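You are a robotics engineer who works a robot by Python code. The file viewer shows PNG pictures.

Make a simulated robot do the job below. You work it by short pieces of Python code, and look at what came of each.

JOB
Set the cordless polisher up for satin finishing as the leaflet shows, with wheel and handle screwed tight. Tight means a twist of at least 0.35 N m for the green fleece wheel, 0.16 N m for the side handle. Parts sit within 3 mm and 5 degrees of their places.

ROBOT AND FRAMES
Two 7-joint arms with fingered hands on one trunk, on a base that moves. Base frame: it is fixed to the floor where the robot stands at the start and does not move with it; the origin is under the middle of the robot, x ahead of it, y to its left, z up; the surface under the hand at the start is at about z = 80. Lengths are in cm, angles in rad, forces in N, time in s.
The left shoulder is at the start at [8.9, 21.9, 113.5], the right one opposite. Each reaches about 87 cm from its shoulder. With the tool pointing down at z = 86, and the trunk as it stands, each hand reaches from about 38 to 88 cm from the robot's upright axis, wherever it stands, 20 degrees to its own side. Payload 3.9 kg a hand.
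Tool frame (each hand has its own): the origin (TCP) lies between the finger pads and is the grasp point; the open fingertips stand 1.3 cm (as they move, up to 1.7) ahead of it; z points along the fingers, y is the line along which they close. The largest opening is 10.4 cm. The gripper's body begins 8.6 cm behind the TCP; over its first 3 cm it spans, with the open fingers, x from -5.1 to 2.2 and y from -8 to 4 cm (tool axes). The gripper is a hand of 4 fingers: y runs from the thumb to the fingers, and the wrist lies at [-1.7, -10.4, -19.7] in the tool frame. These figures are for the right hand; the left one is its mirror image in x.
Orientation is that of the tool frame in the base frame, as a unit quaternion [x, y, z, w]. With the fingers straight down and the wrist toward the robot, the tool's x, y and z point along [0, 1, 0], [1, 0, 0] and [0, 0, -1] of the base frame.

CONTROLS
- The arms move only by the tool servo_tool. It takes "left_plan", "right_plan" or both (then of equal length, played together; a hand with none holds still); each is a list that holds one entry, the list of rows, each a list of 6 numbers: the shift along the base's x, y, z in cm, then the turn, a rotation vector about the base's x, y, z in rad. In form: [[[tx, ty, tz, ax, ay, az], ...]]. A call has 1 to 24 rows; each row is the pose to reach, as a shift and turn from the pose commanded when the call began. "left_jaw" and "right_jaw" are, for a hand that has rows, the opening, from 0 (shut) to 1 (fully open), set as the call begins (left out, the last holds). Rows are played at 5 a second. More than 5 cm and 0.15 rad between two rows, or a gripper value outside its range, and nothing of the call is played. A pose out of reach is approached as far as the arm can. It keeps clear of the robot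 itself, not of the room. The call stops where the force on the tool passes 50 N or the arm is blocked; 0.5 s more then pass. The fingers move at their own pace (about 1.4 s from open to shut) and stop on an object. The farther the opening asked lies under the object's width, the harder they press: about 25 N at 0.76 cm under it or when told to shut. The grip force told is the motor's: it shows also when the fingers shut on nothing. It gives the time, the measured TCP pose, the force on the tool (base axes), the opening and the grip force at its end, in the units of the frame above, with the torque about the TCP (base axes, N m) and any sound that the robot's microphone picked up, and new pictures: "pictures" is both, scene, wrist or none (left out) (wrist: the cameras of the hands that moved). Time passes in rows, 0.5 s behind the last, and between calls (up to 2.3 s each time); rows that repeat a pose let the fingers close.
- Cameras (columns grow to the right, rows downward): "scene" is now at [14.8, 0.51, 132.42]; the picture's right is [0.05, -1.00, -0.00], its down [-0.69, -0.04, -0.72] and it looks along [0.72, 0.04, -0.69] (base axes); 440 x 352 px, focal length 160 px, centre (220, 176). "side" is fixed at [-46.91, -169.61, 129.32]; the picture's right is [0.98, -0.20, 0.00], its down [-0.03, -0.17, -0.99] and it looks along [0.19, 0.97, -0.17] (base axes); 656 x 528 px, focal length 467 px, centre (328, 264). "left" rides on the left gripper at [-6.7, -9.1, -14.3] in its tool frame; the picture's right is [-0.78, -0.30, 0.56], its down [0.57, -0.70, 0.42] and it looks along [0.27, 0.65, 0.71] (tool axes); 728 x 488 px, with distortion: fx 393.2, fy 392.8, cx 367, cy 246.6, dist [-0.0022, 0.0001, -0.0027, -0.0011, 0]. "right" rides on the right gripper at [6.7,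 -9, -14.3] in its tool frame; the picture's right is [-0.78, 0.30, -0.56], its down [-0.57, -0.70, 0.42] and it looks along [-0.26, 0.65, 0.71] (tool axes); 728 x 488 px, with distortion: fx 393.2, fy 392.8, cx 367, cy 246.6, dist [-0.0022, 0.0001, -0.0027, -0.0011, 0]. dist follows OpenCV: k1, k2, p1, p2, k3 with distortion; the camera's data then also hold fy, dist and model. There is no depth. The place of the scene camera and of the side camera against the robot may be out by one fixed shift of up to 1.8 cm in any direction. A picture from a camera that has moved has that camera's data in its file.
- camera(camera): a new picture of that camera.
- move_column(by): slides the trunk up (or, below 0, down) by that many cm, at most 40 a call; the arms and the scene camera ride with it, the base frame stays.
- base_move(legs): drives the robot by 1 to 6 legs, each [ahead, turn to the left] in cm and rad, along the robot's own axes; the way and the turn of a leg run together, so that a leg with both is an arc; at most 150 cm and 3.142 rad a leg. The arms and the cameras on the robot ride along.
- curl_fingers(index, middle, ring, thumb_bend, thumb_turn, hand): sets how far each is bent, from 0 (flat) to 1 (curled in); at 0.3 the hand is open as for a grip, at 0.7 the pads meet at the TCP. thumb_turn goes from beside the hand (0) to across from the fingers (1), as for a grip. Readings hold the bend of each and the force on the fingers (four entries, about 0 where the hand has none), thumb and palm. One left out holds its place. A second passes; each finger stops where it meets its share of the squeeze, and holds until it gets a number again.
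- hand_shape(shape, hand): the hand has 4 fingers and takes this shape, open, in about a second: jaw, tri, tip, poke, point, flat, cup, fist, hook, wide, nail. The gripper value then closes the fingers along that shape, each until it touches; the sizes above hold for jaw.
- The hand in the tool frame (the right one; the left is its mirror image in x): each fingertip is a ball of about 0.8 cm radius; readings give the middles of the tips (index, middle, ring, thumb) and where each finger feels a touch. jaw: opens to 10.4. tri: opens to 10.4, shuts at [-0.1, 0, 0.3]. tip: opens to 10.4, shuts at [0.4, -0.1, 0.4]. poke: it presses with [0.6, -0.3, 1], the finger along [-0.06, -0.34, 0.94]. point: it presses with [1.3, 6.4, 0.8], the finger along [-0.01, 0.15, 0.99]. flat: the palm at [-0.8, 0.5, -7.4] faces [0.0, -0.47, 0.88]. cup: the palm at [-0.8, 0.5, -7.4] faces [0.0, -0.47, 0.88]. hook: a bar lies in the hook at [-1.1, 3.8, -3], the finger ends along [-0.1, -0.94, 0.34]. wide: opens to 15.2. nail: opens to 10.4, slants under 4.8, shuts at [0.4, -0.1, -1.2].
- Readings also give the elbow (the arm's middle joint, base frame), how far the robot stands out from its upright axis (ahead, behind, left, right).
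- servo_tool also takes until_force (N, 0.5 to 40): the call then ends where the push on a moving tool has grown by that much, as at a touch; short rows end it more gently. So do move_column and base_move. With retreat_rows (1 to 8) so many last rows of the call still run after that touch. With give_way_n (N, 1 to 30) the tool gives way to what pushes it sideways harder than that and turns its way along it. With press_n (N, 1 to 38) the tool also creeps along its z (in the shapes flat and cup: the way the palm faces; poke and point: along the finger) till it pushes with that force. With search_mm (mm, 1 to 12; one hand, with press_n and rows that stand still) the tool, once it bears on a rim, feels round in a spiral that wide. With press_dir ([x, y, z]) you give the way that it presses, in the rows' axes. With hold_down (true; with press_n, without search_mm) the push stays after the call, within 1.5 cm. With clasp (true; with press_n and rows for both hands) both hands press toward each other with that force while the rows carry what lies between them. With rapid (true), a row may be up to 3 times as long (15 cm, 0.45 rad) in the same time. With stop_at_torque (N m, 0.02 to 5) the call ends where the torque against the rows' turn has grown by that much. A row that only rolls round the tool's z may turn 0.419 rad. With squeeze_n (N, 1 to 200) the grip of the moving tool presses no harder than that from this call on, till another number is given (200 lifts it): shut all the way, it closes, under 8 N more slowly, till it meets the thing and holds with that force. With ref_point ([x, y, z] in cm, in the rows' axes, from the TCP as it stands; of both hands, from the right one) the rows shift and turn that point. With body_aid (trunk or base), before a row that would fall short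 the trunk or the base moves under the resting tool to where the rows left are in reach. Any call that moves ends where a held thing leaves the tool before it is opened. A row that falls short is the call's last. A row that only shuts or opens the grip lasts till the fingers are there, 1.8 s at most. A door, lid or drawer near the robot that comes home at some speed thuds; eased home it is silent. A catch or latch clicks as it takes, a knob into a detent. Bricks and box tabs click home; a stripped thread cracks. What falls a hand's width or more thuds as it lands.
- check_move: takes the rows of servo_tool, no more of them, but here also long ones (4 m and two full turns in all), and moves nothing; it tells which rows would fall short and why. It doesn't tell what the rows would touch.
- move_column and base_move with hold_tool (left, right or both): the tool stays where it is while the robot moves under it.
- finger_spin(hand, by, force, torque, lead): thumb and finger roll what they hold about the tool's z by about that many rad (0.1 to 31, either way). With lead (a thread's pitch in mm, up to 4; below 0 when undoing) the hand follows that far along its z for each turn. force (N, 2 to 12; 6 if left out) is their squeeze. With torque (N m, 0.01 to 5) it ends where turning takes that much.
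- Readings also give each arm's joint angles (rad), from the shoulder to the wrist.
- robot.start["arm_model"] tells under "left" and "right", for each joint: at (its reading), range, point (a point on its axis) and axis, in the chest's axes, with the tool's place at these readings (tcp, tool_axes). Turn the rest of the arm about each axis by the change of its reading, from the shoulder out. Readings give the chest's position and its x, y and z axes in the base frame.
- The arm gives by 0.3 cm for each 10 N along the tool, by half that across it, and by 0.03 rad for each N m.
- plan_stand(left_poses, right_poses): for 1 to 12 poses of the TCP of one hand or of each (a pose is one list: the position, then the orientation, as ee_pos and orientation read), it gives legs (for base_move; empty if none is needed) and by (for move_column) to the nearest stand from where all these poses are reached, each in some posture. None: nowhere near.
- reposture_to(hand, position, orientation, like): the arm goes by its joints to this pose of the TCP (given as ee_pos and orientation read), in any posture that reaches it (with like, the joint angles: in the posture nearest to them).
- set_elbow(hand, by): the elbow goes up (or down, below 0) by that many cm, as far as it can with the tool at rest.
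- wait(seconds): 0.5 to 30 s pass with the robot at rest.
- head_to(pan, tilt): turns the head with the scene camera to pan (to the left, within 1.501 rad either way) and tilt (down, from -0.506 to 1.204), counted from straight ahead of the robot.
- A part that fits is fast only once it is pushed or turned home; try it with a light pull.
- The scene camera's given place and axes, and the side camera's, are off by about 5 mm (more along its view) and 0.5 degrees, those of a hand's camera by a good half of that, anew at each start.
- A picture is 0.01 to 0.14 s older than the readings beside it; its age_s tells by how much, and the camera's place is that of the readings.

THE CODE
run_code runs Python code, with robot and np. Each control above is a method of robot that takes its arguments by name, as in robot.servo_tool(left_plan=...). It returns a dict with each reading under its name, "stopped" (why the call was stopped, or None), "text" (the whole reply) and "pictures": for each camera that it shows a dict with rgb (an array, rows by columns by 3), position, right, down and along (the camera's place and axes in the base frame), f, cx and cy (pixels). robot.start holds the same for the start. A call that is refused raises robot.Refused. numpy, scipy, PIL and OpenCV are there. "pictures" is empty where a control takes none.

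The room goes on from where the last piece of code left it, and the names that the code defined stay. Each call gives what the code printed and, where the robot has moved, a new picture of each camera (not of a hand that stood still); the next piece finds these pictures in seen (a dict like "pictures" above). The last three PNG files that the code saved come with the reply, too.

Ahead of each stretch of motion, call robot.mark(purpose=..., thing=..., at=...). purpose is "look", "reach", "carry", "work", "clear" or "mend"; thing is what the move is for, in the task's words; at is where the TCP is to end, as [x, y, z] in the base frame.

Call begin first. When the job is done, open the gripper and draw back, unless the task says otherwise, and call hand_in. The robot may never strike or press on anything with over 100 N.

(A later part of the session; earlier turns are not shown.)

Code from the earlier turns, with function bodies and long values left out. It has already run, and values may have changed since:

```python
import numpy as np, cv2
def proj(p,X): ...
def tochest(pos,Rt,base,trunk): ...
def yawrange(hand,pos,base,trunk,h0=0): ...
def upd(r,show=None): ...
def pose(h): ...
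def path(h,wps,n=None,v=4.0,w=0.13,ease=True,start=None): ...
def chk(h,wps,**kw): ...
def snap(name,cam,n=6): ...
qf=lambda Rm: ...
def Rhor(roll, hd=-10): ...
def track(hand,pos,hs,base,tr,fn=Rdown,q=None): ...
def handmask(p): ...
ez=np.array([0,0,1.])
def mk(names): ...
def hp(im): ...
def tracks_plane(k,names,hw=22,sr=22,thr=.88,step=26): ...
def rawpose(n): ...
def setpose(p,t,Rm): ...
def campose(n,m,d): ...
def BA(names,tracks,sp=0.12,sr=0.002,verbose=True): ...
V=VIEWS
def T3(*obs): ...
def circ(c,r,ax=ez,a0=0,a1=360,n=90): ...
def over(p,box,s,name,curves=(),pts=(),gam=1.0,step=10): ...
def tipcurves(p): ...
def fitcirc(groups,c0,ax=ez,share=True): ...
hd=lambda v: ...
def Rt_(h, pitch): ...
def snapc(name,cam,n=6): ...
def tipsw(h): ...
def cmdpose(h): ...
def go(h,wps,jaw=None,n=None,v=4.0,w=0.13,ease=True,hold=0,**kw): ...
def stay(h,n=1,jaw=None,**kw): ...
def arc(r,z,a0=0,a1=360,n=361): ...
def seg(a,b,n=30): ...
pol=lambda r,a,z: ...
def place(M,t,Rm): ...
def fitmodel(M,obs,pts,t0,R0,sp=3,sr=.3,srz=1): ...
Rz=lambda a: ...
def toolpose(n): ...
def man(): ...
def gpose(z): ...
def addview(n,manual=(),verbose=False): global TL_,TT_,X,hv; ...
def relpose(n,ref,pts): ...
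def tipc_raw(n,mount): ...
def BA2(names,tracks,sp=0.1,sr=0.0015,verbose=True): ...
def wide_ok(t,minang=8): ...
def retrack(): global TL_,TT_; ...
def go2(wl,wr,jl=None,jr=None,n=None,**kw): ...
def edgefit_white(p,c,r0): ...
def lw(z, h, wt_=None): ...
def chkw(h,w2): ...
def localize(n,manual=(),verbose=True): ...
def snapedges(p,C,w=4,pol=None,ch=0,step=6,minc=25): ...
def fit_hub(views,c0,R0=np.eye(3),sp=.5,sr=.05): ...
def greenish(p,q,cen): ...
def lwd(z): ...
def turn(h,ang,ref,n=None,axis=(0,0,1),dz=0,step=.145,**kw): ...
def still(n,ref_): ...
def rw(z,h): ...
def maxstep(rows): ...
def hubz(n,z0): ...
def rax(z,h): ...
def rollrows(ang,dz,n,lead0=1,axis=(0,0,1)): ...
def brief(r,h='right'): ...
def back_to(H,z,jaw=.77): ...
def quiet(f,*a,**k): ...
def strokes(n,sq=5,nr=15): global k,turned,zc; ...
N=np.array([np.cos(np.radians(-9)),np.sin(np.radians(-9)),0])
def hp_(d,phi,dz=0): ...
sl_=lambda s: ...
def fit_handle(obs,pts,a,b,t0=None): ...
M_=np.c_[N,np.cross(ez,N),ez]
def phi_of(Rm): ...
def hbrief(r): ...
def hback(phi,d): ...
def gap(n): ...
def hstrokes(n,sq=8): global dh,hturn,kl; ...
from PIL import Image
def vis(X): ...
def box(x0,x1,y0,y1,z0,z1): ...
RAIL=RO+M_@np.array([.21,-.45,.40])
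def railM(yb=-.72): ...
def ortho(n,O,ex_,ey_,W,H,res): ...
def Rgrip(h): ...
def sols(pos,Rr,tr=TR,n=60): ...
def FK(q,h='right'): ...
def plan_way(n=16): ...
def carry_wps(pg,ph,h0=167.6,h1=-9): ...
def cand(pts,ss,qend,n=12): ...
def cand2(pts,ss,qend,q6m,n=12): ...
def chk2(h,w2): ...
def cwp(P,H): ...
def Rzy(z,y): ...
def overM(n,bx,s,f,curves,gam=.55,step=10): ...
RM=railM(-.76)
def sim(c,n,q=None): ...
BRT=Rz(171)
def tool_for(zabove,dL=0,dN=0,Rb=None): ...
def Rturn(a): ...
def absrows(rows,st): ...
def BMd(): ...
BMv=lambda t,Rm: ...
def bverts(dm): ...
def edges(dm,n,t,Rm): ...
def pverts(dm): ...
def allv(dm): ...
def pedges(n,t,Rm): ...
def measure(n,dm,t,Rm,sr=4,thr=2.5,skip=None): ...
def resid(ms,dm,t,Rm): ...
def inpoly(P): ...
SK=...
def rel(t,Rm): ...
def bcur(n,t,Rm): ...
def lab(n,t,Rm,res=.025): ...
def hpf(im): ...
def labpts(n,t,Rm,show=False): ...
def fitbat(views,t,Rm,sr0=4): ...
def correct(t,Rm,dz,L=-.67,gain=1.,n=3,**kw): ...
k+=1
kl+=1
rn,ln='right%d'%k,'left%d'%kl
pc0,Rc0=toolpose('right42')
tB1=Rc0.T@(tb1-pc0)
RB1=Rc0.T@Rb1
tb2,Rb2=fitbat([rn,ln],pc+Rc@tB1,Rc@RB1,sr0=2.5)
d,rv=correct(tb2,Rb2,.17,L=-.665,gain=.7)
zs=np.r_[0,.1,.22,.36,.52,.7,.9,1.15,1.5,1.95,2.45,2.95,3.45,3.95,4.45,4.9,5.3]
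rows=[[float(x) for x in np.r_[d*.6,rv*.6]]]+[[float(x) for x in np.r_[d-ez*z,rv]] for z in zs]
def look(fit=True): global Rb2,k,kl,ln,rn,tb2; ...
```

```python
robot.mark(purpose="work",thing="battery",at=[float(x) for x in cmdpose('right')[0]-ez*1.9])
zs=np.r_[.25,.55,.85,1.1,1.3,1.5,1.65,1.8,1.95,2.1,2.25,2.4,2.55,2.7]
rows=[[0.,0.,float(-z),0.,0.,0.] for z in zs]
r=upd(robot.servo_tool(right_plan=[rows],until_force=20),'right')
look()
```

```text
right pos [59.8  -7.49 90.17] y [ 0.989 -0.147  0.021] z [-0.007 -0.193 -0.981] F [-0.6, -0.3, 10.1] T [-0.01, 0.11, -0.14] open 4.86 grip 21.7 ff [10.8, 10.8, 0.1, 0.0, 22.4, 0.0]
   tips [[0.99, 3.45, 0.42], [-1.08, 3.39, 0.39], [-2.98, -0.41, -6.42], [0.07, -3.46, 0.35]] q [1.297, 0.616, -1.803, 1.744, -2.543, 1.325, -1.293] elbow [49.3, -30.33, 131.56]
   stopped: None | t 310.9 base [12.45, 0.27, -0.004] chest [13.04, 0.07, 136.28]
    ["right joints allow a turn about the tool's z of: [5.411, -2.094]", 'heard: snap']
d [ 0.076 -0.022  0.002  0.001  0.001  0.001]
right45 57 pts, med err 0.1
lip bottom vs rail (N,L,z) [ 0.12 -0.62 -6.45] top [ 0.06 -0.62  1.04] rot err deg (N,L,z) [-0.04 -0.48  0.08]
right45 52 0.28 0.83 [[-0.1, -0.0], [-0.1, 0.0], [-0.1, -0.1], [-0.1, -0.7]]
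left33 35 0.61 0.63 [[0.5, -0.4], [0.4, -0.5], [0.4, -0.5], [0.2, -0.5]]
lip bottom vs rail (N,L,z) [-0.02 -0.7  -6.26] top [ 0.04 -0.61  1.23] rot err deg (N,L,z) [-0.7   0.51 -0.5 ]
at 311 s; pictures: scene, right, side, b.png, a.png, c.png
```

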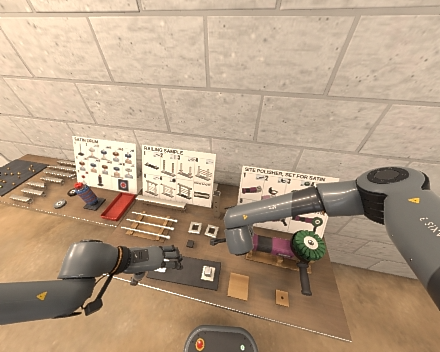

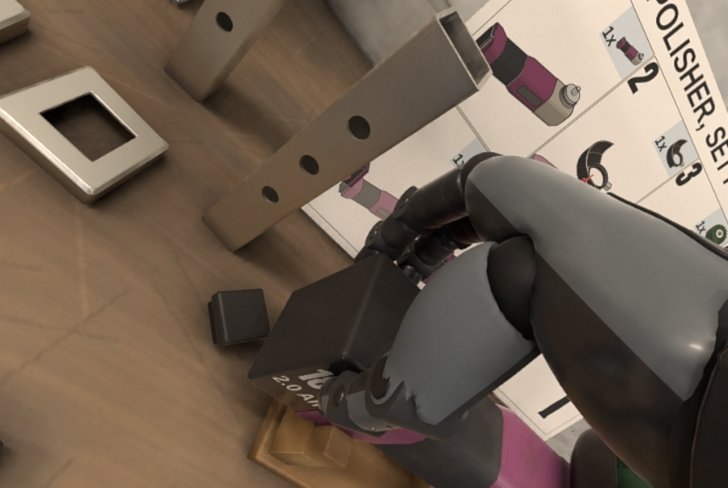

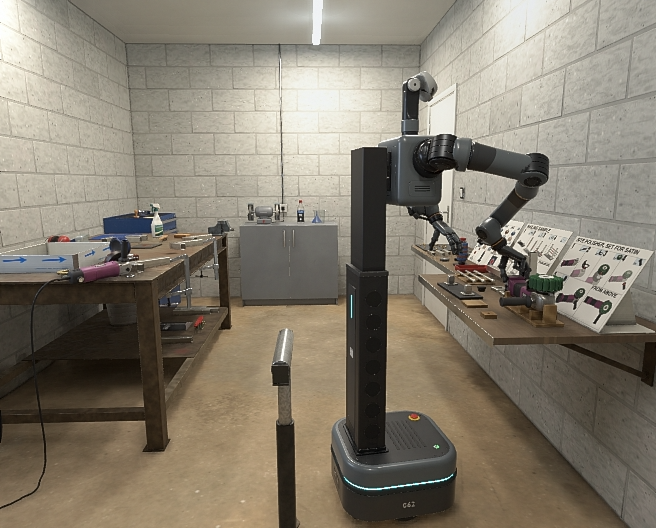

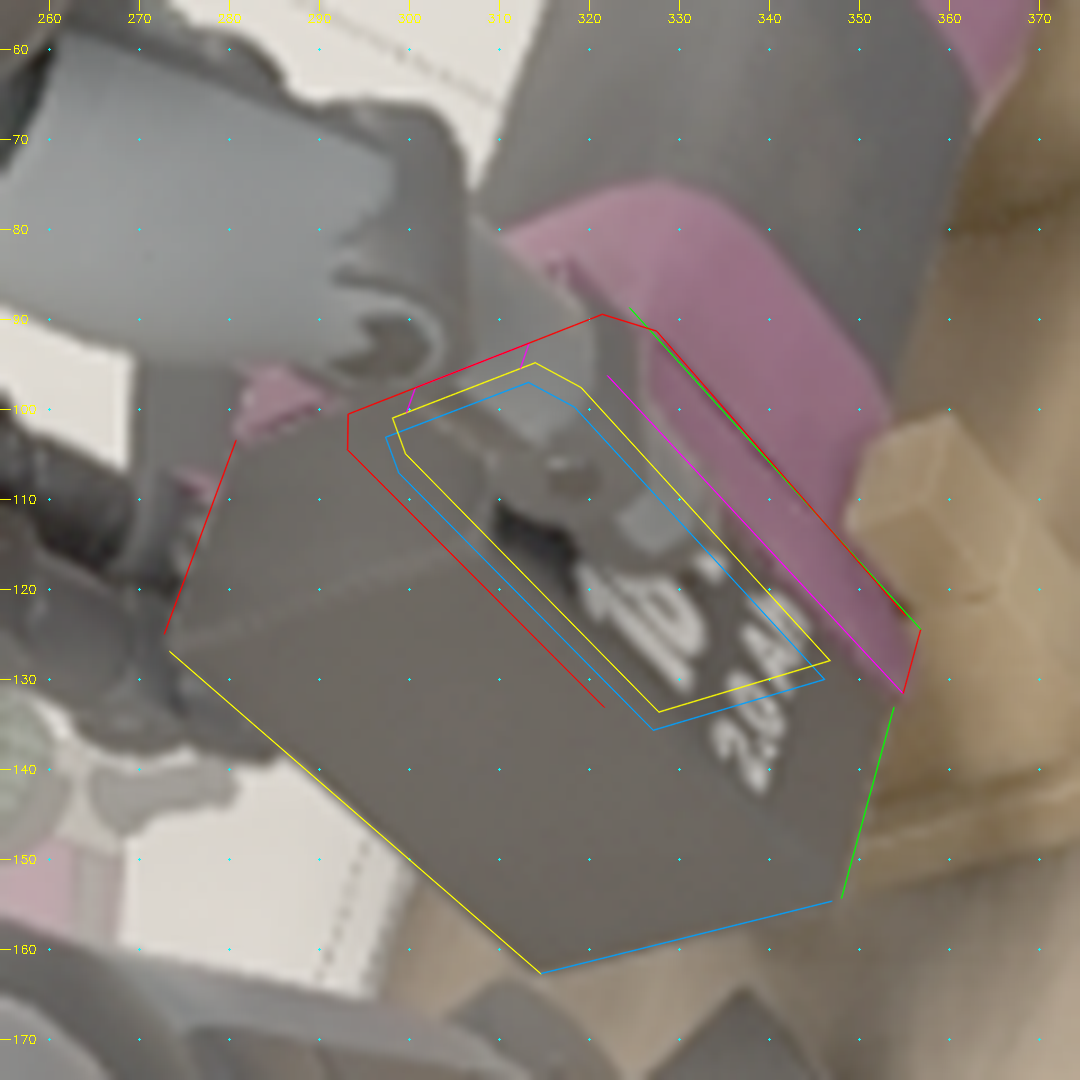

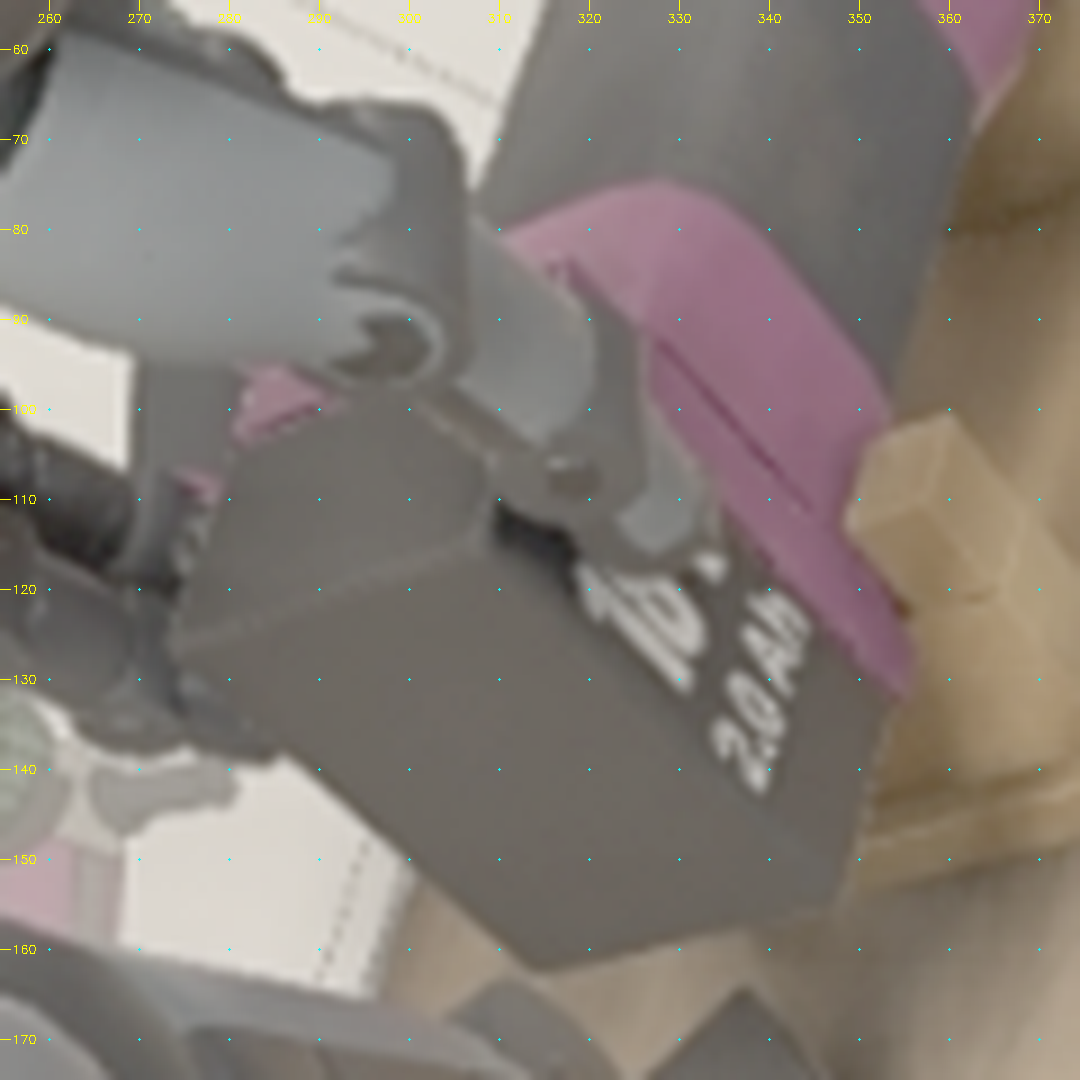

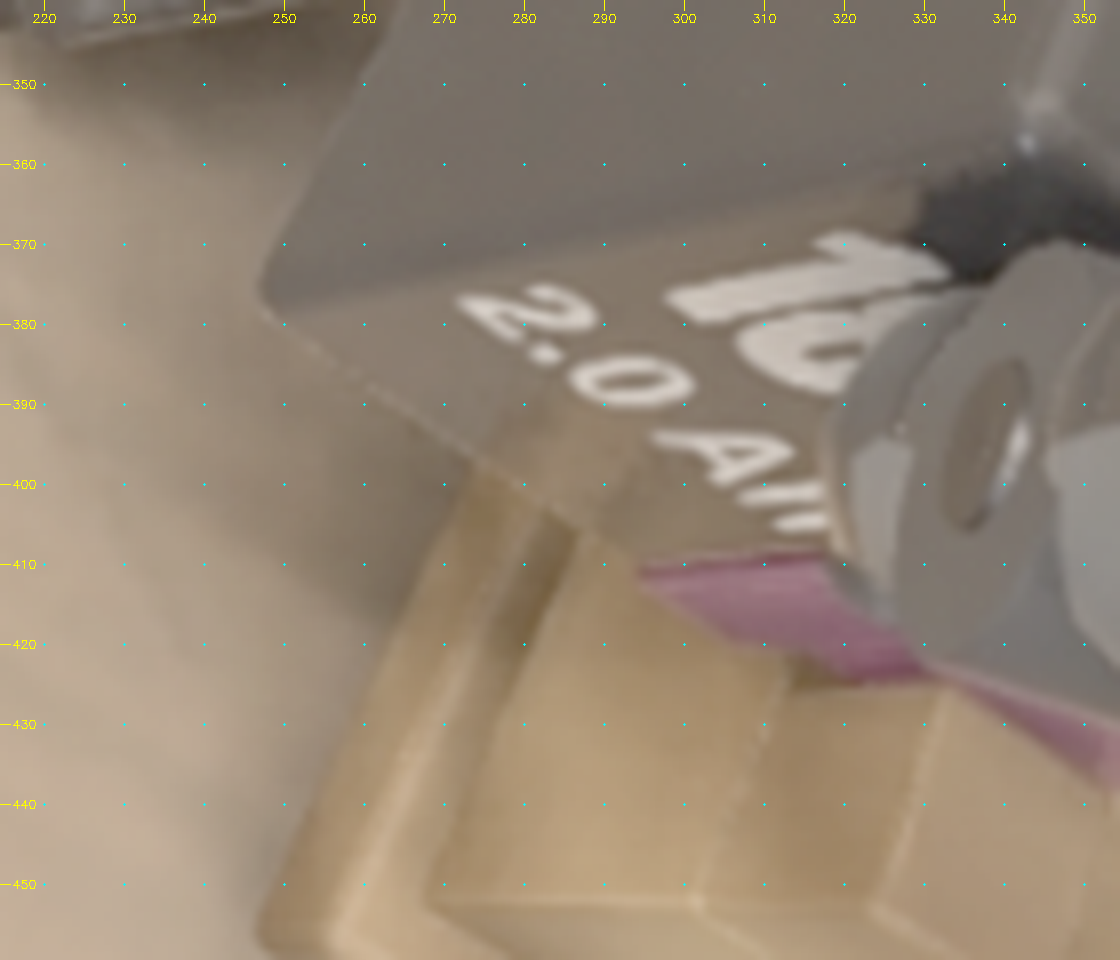

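```python
robot.mark(purpose="work",thing="battery",at=[float(x) for x in cmdpose('right')[0]+ez*1.05])
rows=[[0.,0.,float(z),0.,0.,0.] for z in (.3,.6,.85,1.05,1.05,1.05)]
r=upd(robot.servo_tool(right_plan=[rows]),'right')
look()
def shift(n0,n1,bx):
    x0,y0,x1,y1=bx;a=V[n0]['rgb'].astype(np.float32).mean(2);b=V[n1]['rgb'].astype(np.float32).mean(2)
    t=cv2.resize(a[y0:y1,x0:x1],None,fx=8,fy=8,interpolation=cv2.INTER_CUBIC);s=cv2.resize(b[y0-6:y1+6,x0-6:x1+6],None,fx=8,fy=8,interpolation=cv2.INTER_CUBIC)
    c=cv2.matchTemplate(s,t,cv2.TM_CCOEFF_NORMED);j,i=np.unravel_index(c.argmax(),c.shape);return (i/8-6,j/8-6,round(float(c.max()),2))
print('label',shift('left33',ln,(330,122,348,145)),'body',shift('left33',ln,(318,68,345,86)),'cradle',shift('left33',ln,(352,97,370,115)))
```

```text
right pos [59.71 -7.54 90.51] y [ 0.99  -0.143  0.018] z [-0.01  -0.193 -0.981] F [-0.2, 0.8, -9.2] T [0.03, 0.03, -0.03] open 4.86 grip 22.0 ff [10.8, 9.5, 0.1, 0.0, 20.8, 0.0]
   tips [[0.99, 3.45, 0.42], [-1.08, 3.39, 0.39], [-2.98, -0.41, -6.42], [0.07, -3.46, 0.35]] q [1.306, 0.627, -1.805, 1.761, -2.536, 1.328, -1.293] elbow [49.48, -30.48, 132.06]
   stopped: None | t 312.1 base [12.45, 0.27, -0.004] chest [13.13, -0.08, 136.24]
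    ["right joints allow a turn about the tool's z of: [5.411, -2.094]"]
d [ 0.095  0.06  -0.026 -0.001  0.002  0.001]
right46 56 pts, med err 0.11
lip bottom vs rail (N,L,z) [ 0.08 -0.76 -6.17] top [ 0.05 -0.76  1.32] rot err deg (N,L,z) [-0.04 -0.24  0.27]
right46 54 0.25 0.87 [[-0.1, 0.2], [0.0, 0.2], [0.0, 0.1], [-0.0, -0.2]]
left34 28 0.25 0.89 [[0.0, 0.2], [-0.1, 0.1], [-0.1, 0.1], [-0.2, 0.1]]
lip bottom vs rail (N,L,z) [-0.01 -0.69 -6.2 ] top [ 0.04 -0.78  1.29] rot err deg (N,L,z) [ 0.64  0.39 -0.22]
label (np.float64(0.0), np.float64(-1.875), 0.98) body (np.float64(0.5), np.float64(-1.625), 0.99) cradle (np.float64(0.625), np.float64(-0.625), 0.98)
at 312 s; pictures: scene, right, side, b.png, a.png, c.png
```

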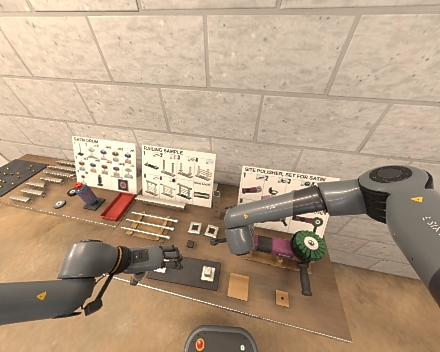

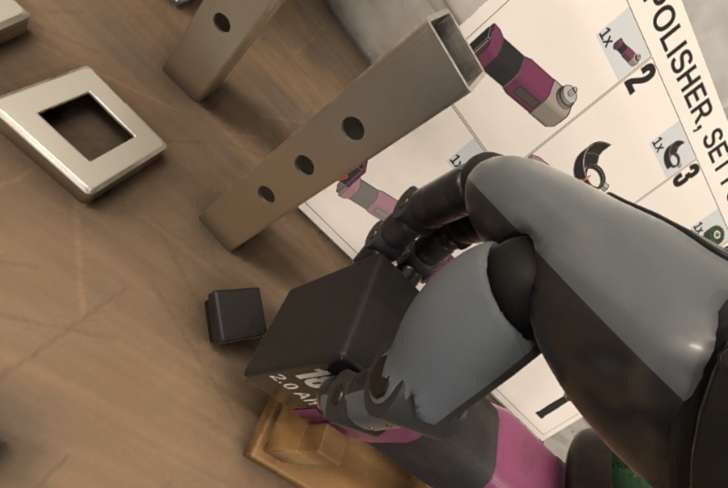

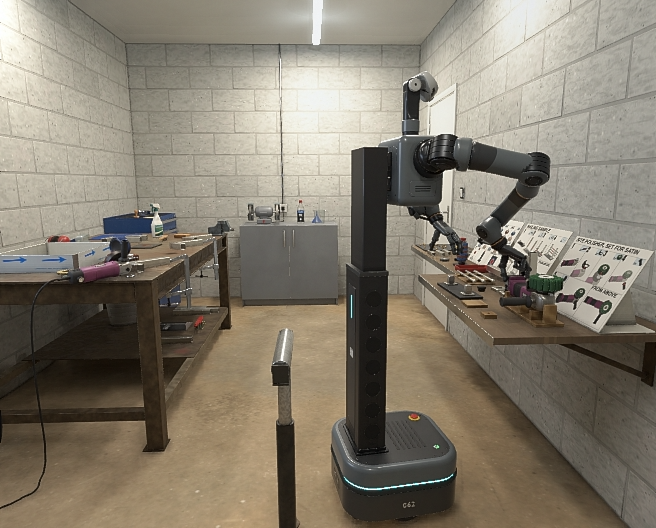

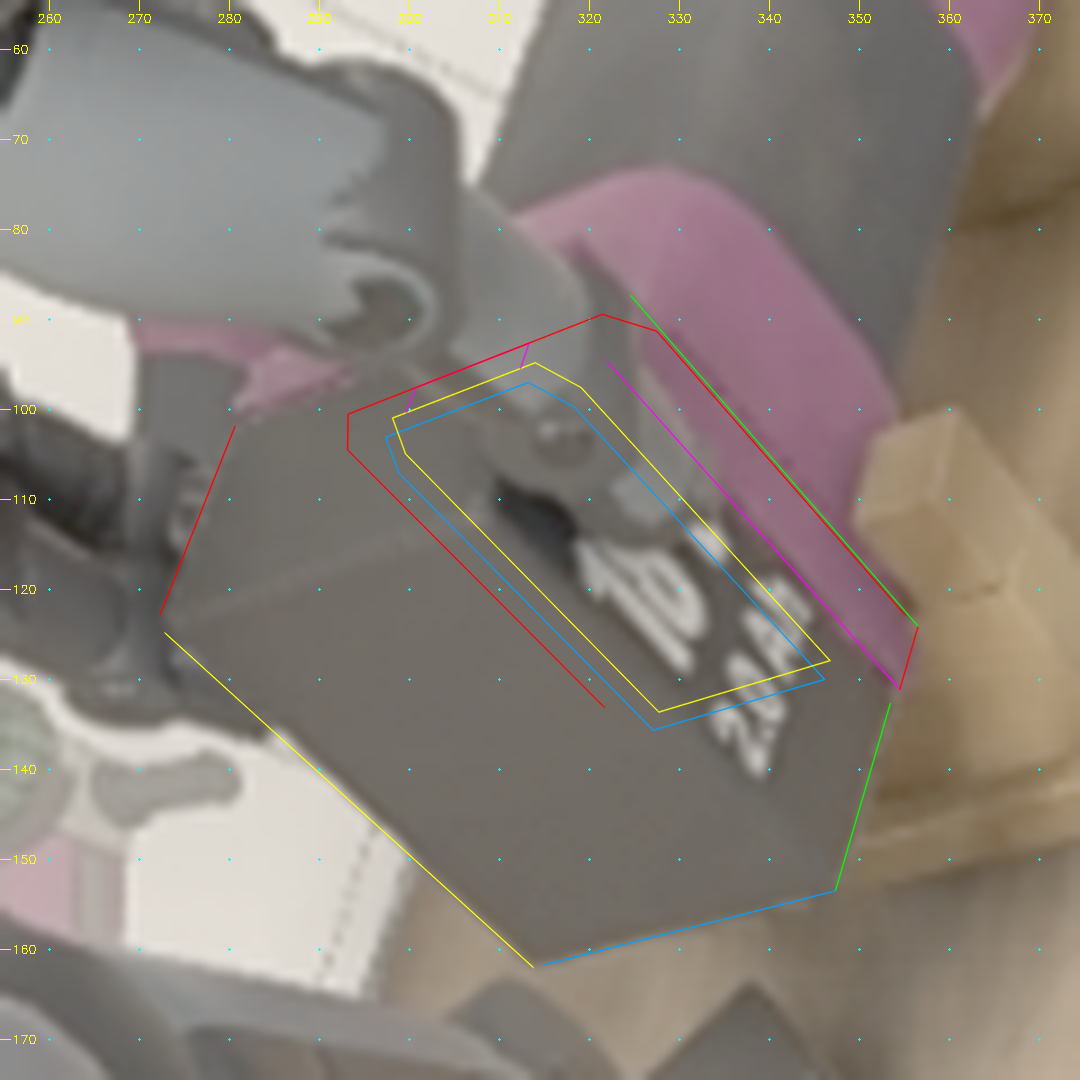

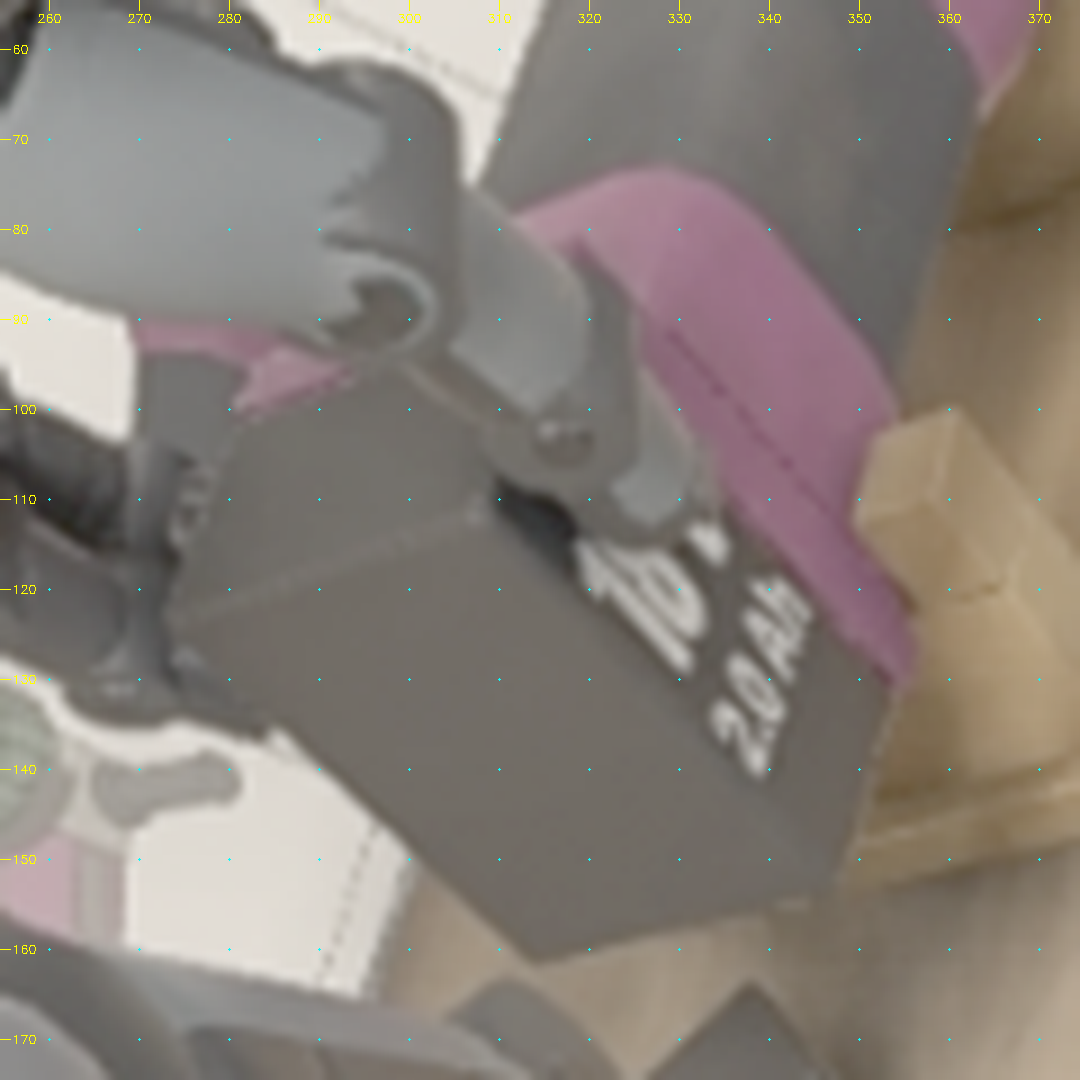

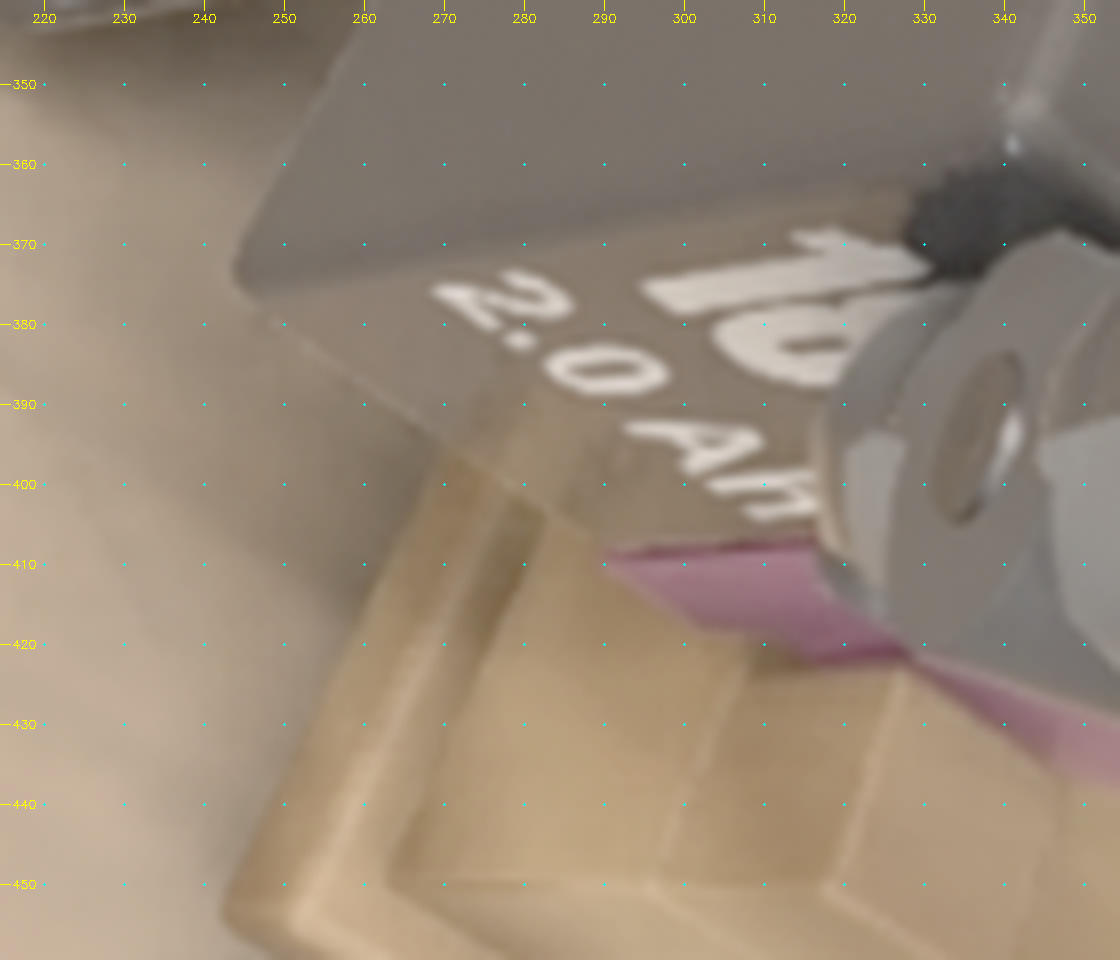

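```python
p0,R0=cmdpose('right');p1=p0-ez*.5
END=(np.array([46.,-13.,106.]),Rz(-8)@R0)
wE=[(p1+ez*5.5,R0),(p1+ez*10.5-N*4.5+[0,-2,0],R0),END]
sp0=(p0,R0);print(chk2('right',wE))
if chk2('right',wE).startswith('every'):
    robot.mark(purpose="clear",thing="battery",at=[float(x) for x in END[0]])
    r=upd(robot.servo_tool(right_plan=[[[0,0,-.3,0,0,0],[0,0,-.5,0,0,0]]]),'right')
    rows=[[0.]*6]+path('right',wE,9,start=cmdpose('right'));print(maxstep(rows))
    r=upd(robot.servo_tool(right_plan=[rows],right_jaw=.8),'right')
    k+=1;snapc('right%d'%k,'right',8);kl+=1;snapc('left%d'%kl,'left',8);still('left%d'%kl,'left30');rn,ln='right%d'%k,'left%d'%kl
    Image.fromarray(V[ln]['rgb'].astype('uint8')).crop((180,0,520,220)).resize((1020,660),Image.BICUBIC).save('l.png')
```

```text
every row is in reach
right pos [59.72 -7.58 90.32] y [ 0.99  -0.143  0.02 ] z [-0.008 -0.194 -0.981] F [0.9, 0.8, -2.1] T [0.0, 0.09, -0.04] open 4.86 grip 22.1 ff [11.0, 10.1, 0.0, 0.0, 20.8, 0.0]
   tips [[0.99, 3.45, 0.42], [-1.08, 3.39, 0.39], [-2.98, -0.41, -6.42], [0.07, -3.46, 0.35]] q [1.302, 0.623, -1.805, 1.754, -2.541, 1.325, -1.292] elbow [49.4, -30.35, 131.83]
   stopped: None | t 312.9 base [12.45, 0.27, -0.004] chest [13.39, 0.04, 136.34]
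    ["right joints allow a turn about the tool's z of: [5.411, -2.094]"]
(np.float64(3.53), np.float64(0.04))
right pos [ 46.15 -13.06 105.87] y [ 0.959 -0.283  0.023] z [-0.032 -0.187 -0.982] F [-0.4, 0.1, -0.1] T [0.01, -0.02, 0.01] open 8.51 grip 0.0 ff [0.0, 0.1, 0.0, 0.1, 0.0, 0.0]
   tips [[1.15, 4.95, 0.4], [-1.07, 4.87, 0.43], [-3.03, -0.76, -5.4], [-0.05, -4.97, 0.29]] q [1.506, 0.953, -1.714, 2.464, -2.293, 1.723, -1.025] elbow [47.06, -36.71, 140.8]
   stopped: None | t 316.4 base [12.45, 0.27, -0.004] chest [13.36, 0.05, 136.33]
    ["right joints allow a turn about the tool's z of: [4.712, -0.175]"]
at 316 s; pictures: scene, right, side, l.png
```

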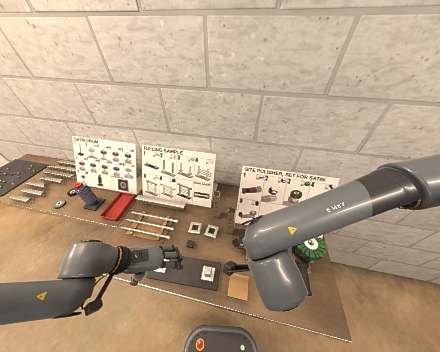

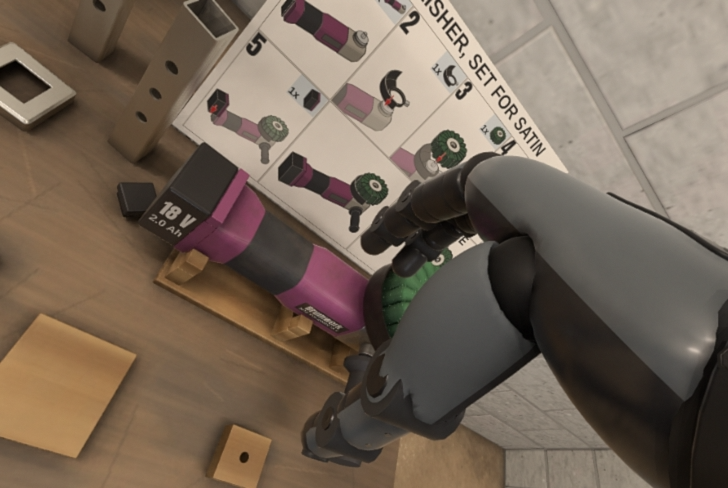

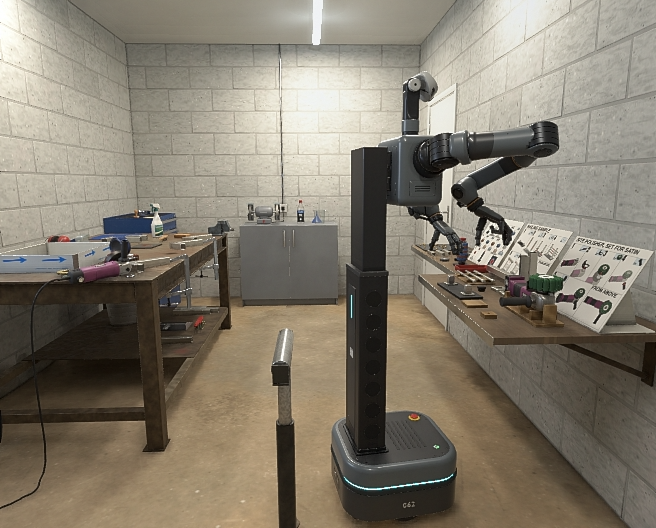

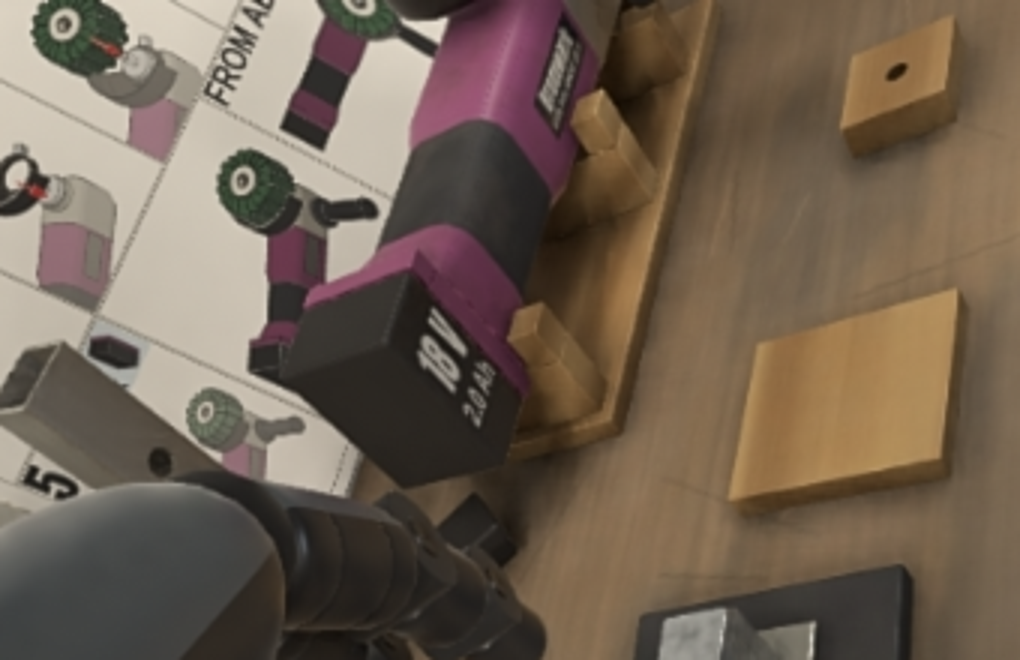

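```python
localize(rn);SK[rn]=None;SK[ln]=None
tb3,Rb3=fitbat([rn,ln],RAIL+M_@np.array([.03,-.68,1.2]),BRT,sr0=2.5)
_=overM(rn,(120,125,280,285),6,'a.png',bcur(rn,tb3,Rb3),gam=.6)
sd=np.mean([robot.camera(camera='side')['pictures']['side']['rgb'].astype(float) for i in range(6)],0)
c=lambda a:np.array(Image.fromarray((255*(a/255.)**.8).astype('uint8')).crop((410,215,630,350)).resize((1100,675),Image.BICUBIC))
Image.fromarray(np.vstack([c(V['side0']['rgb']),c(sd)])).save('b.png')
a=V['left28']['rgb'];Image.fromarray((255*(a/255.)**.7).astype('uint8')).crop((290,0,450,100)).resize((1120,700),Image.BICUBIC).save('c.png')
```

```text
d [-0.004  0.107  0.13   0.    -0.     0.002]
right47 157 pts, med err 0.07
right47 45 0.49 0.67 [[0.3, 0.0], [0.3, 0.2], [0.2, 0.1], [0.7, -0.1]]
left35 32 0.24 0.81 [[0.4, 0.3], [0.2, 0.2], [0.3, 0.2], [0.2, 0.1]]
lip bottom vs rail (N,L,z) [ 0.04 -0.7  -6.35] top [ 0.05 -0.75  1.14] rot err deg (N,L,z) [ 0.41  0.11 -0.8 ]
at 316 s; pictures: a.png, b.png, c.png
```

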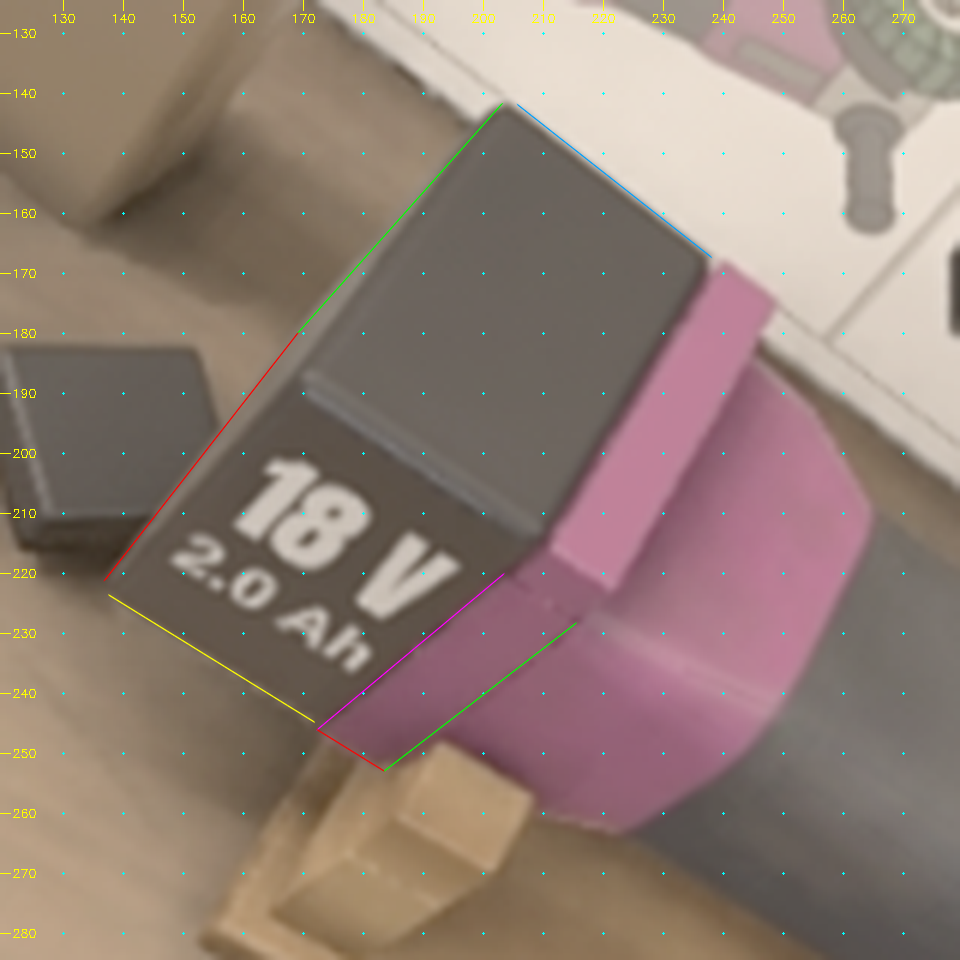

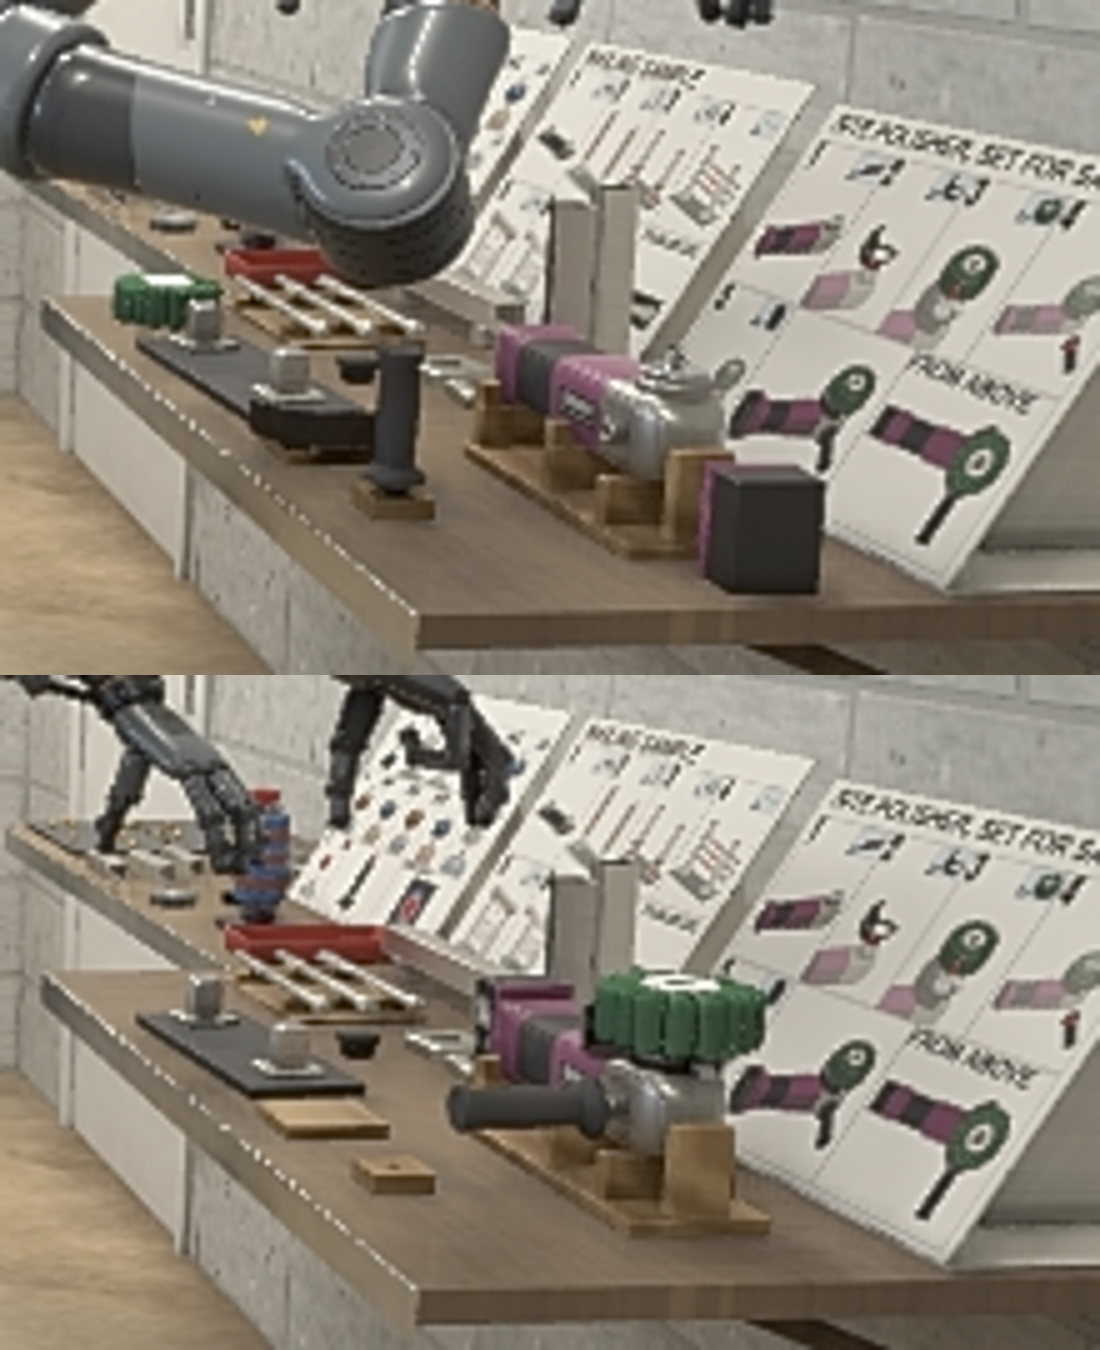

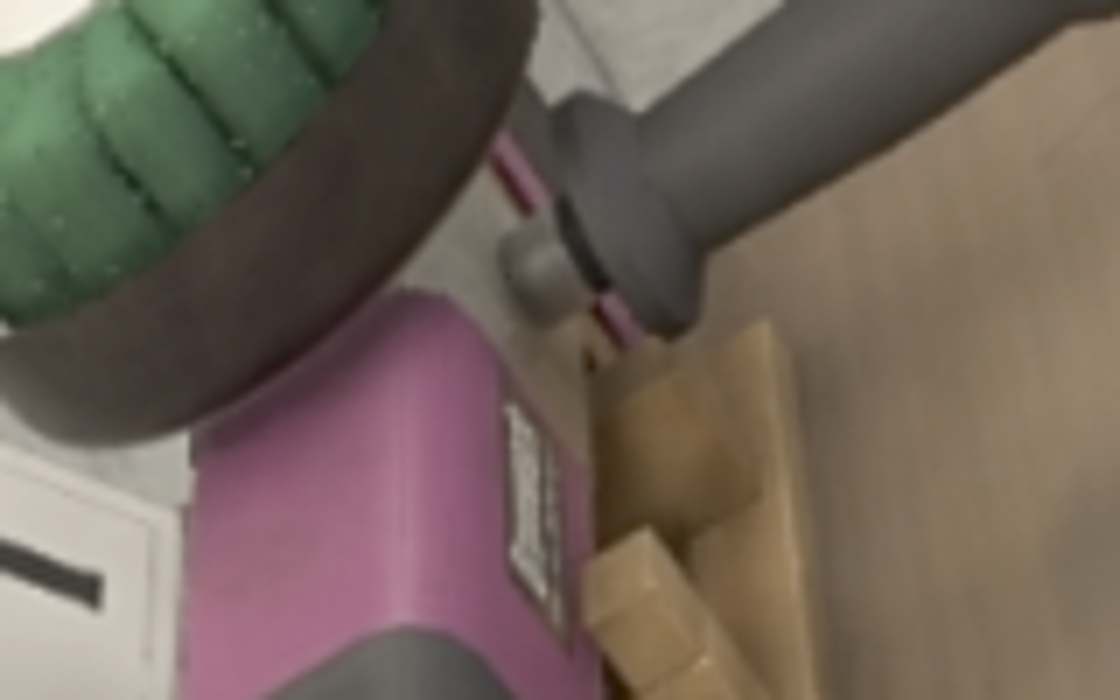

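Request:
hand_in()

```text
Handed in.
```

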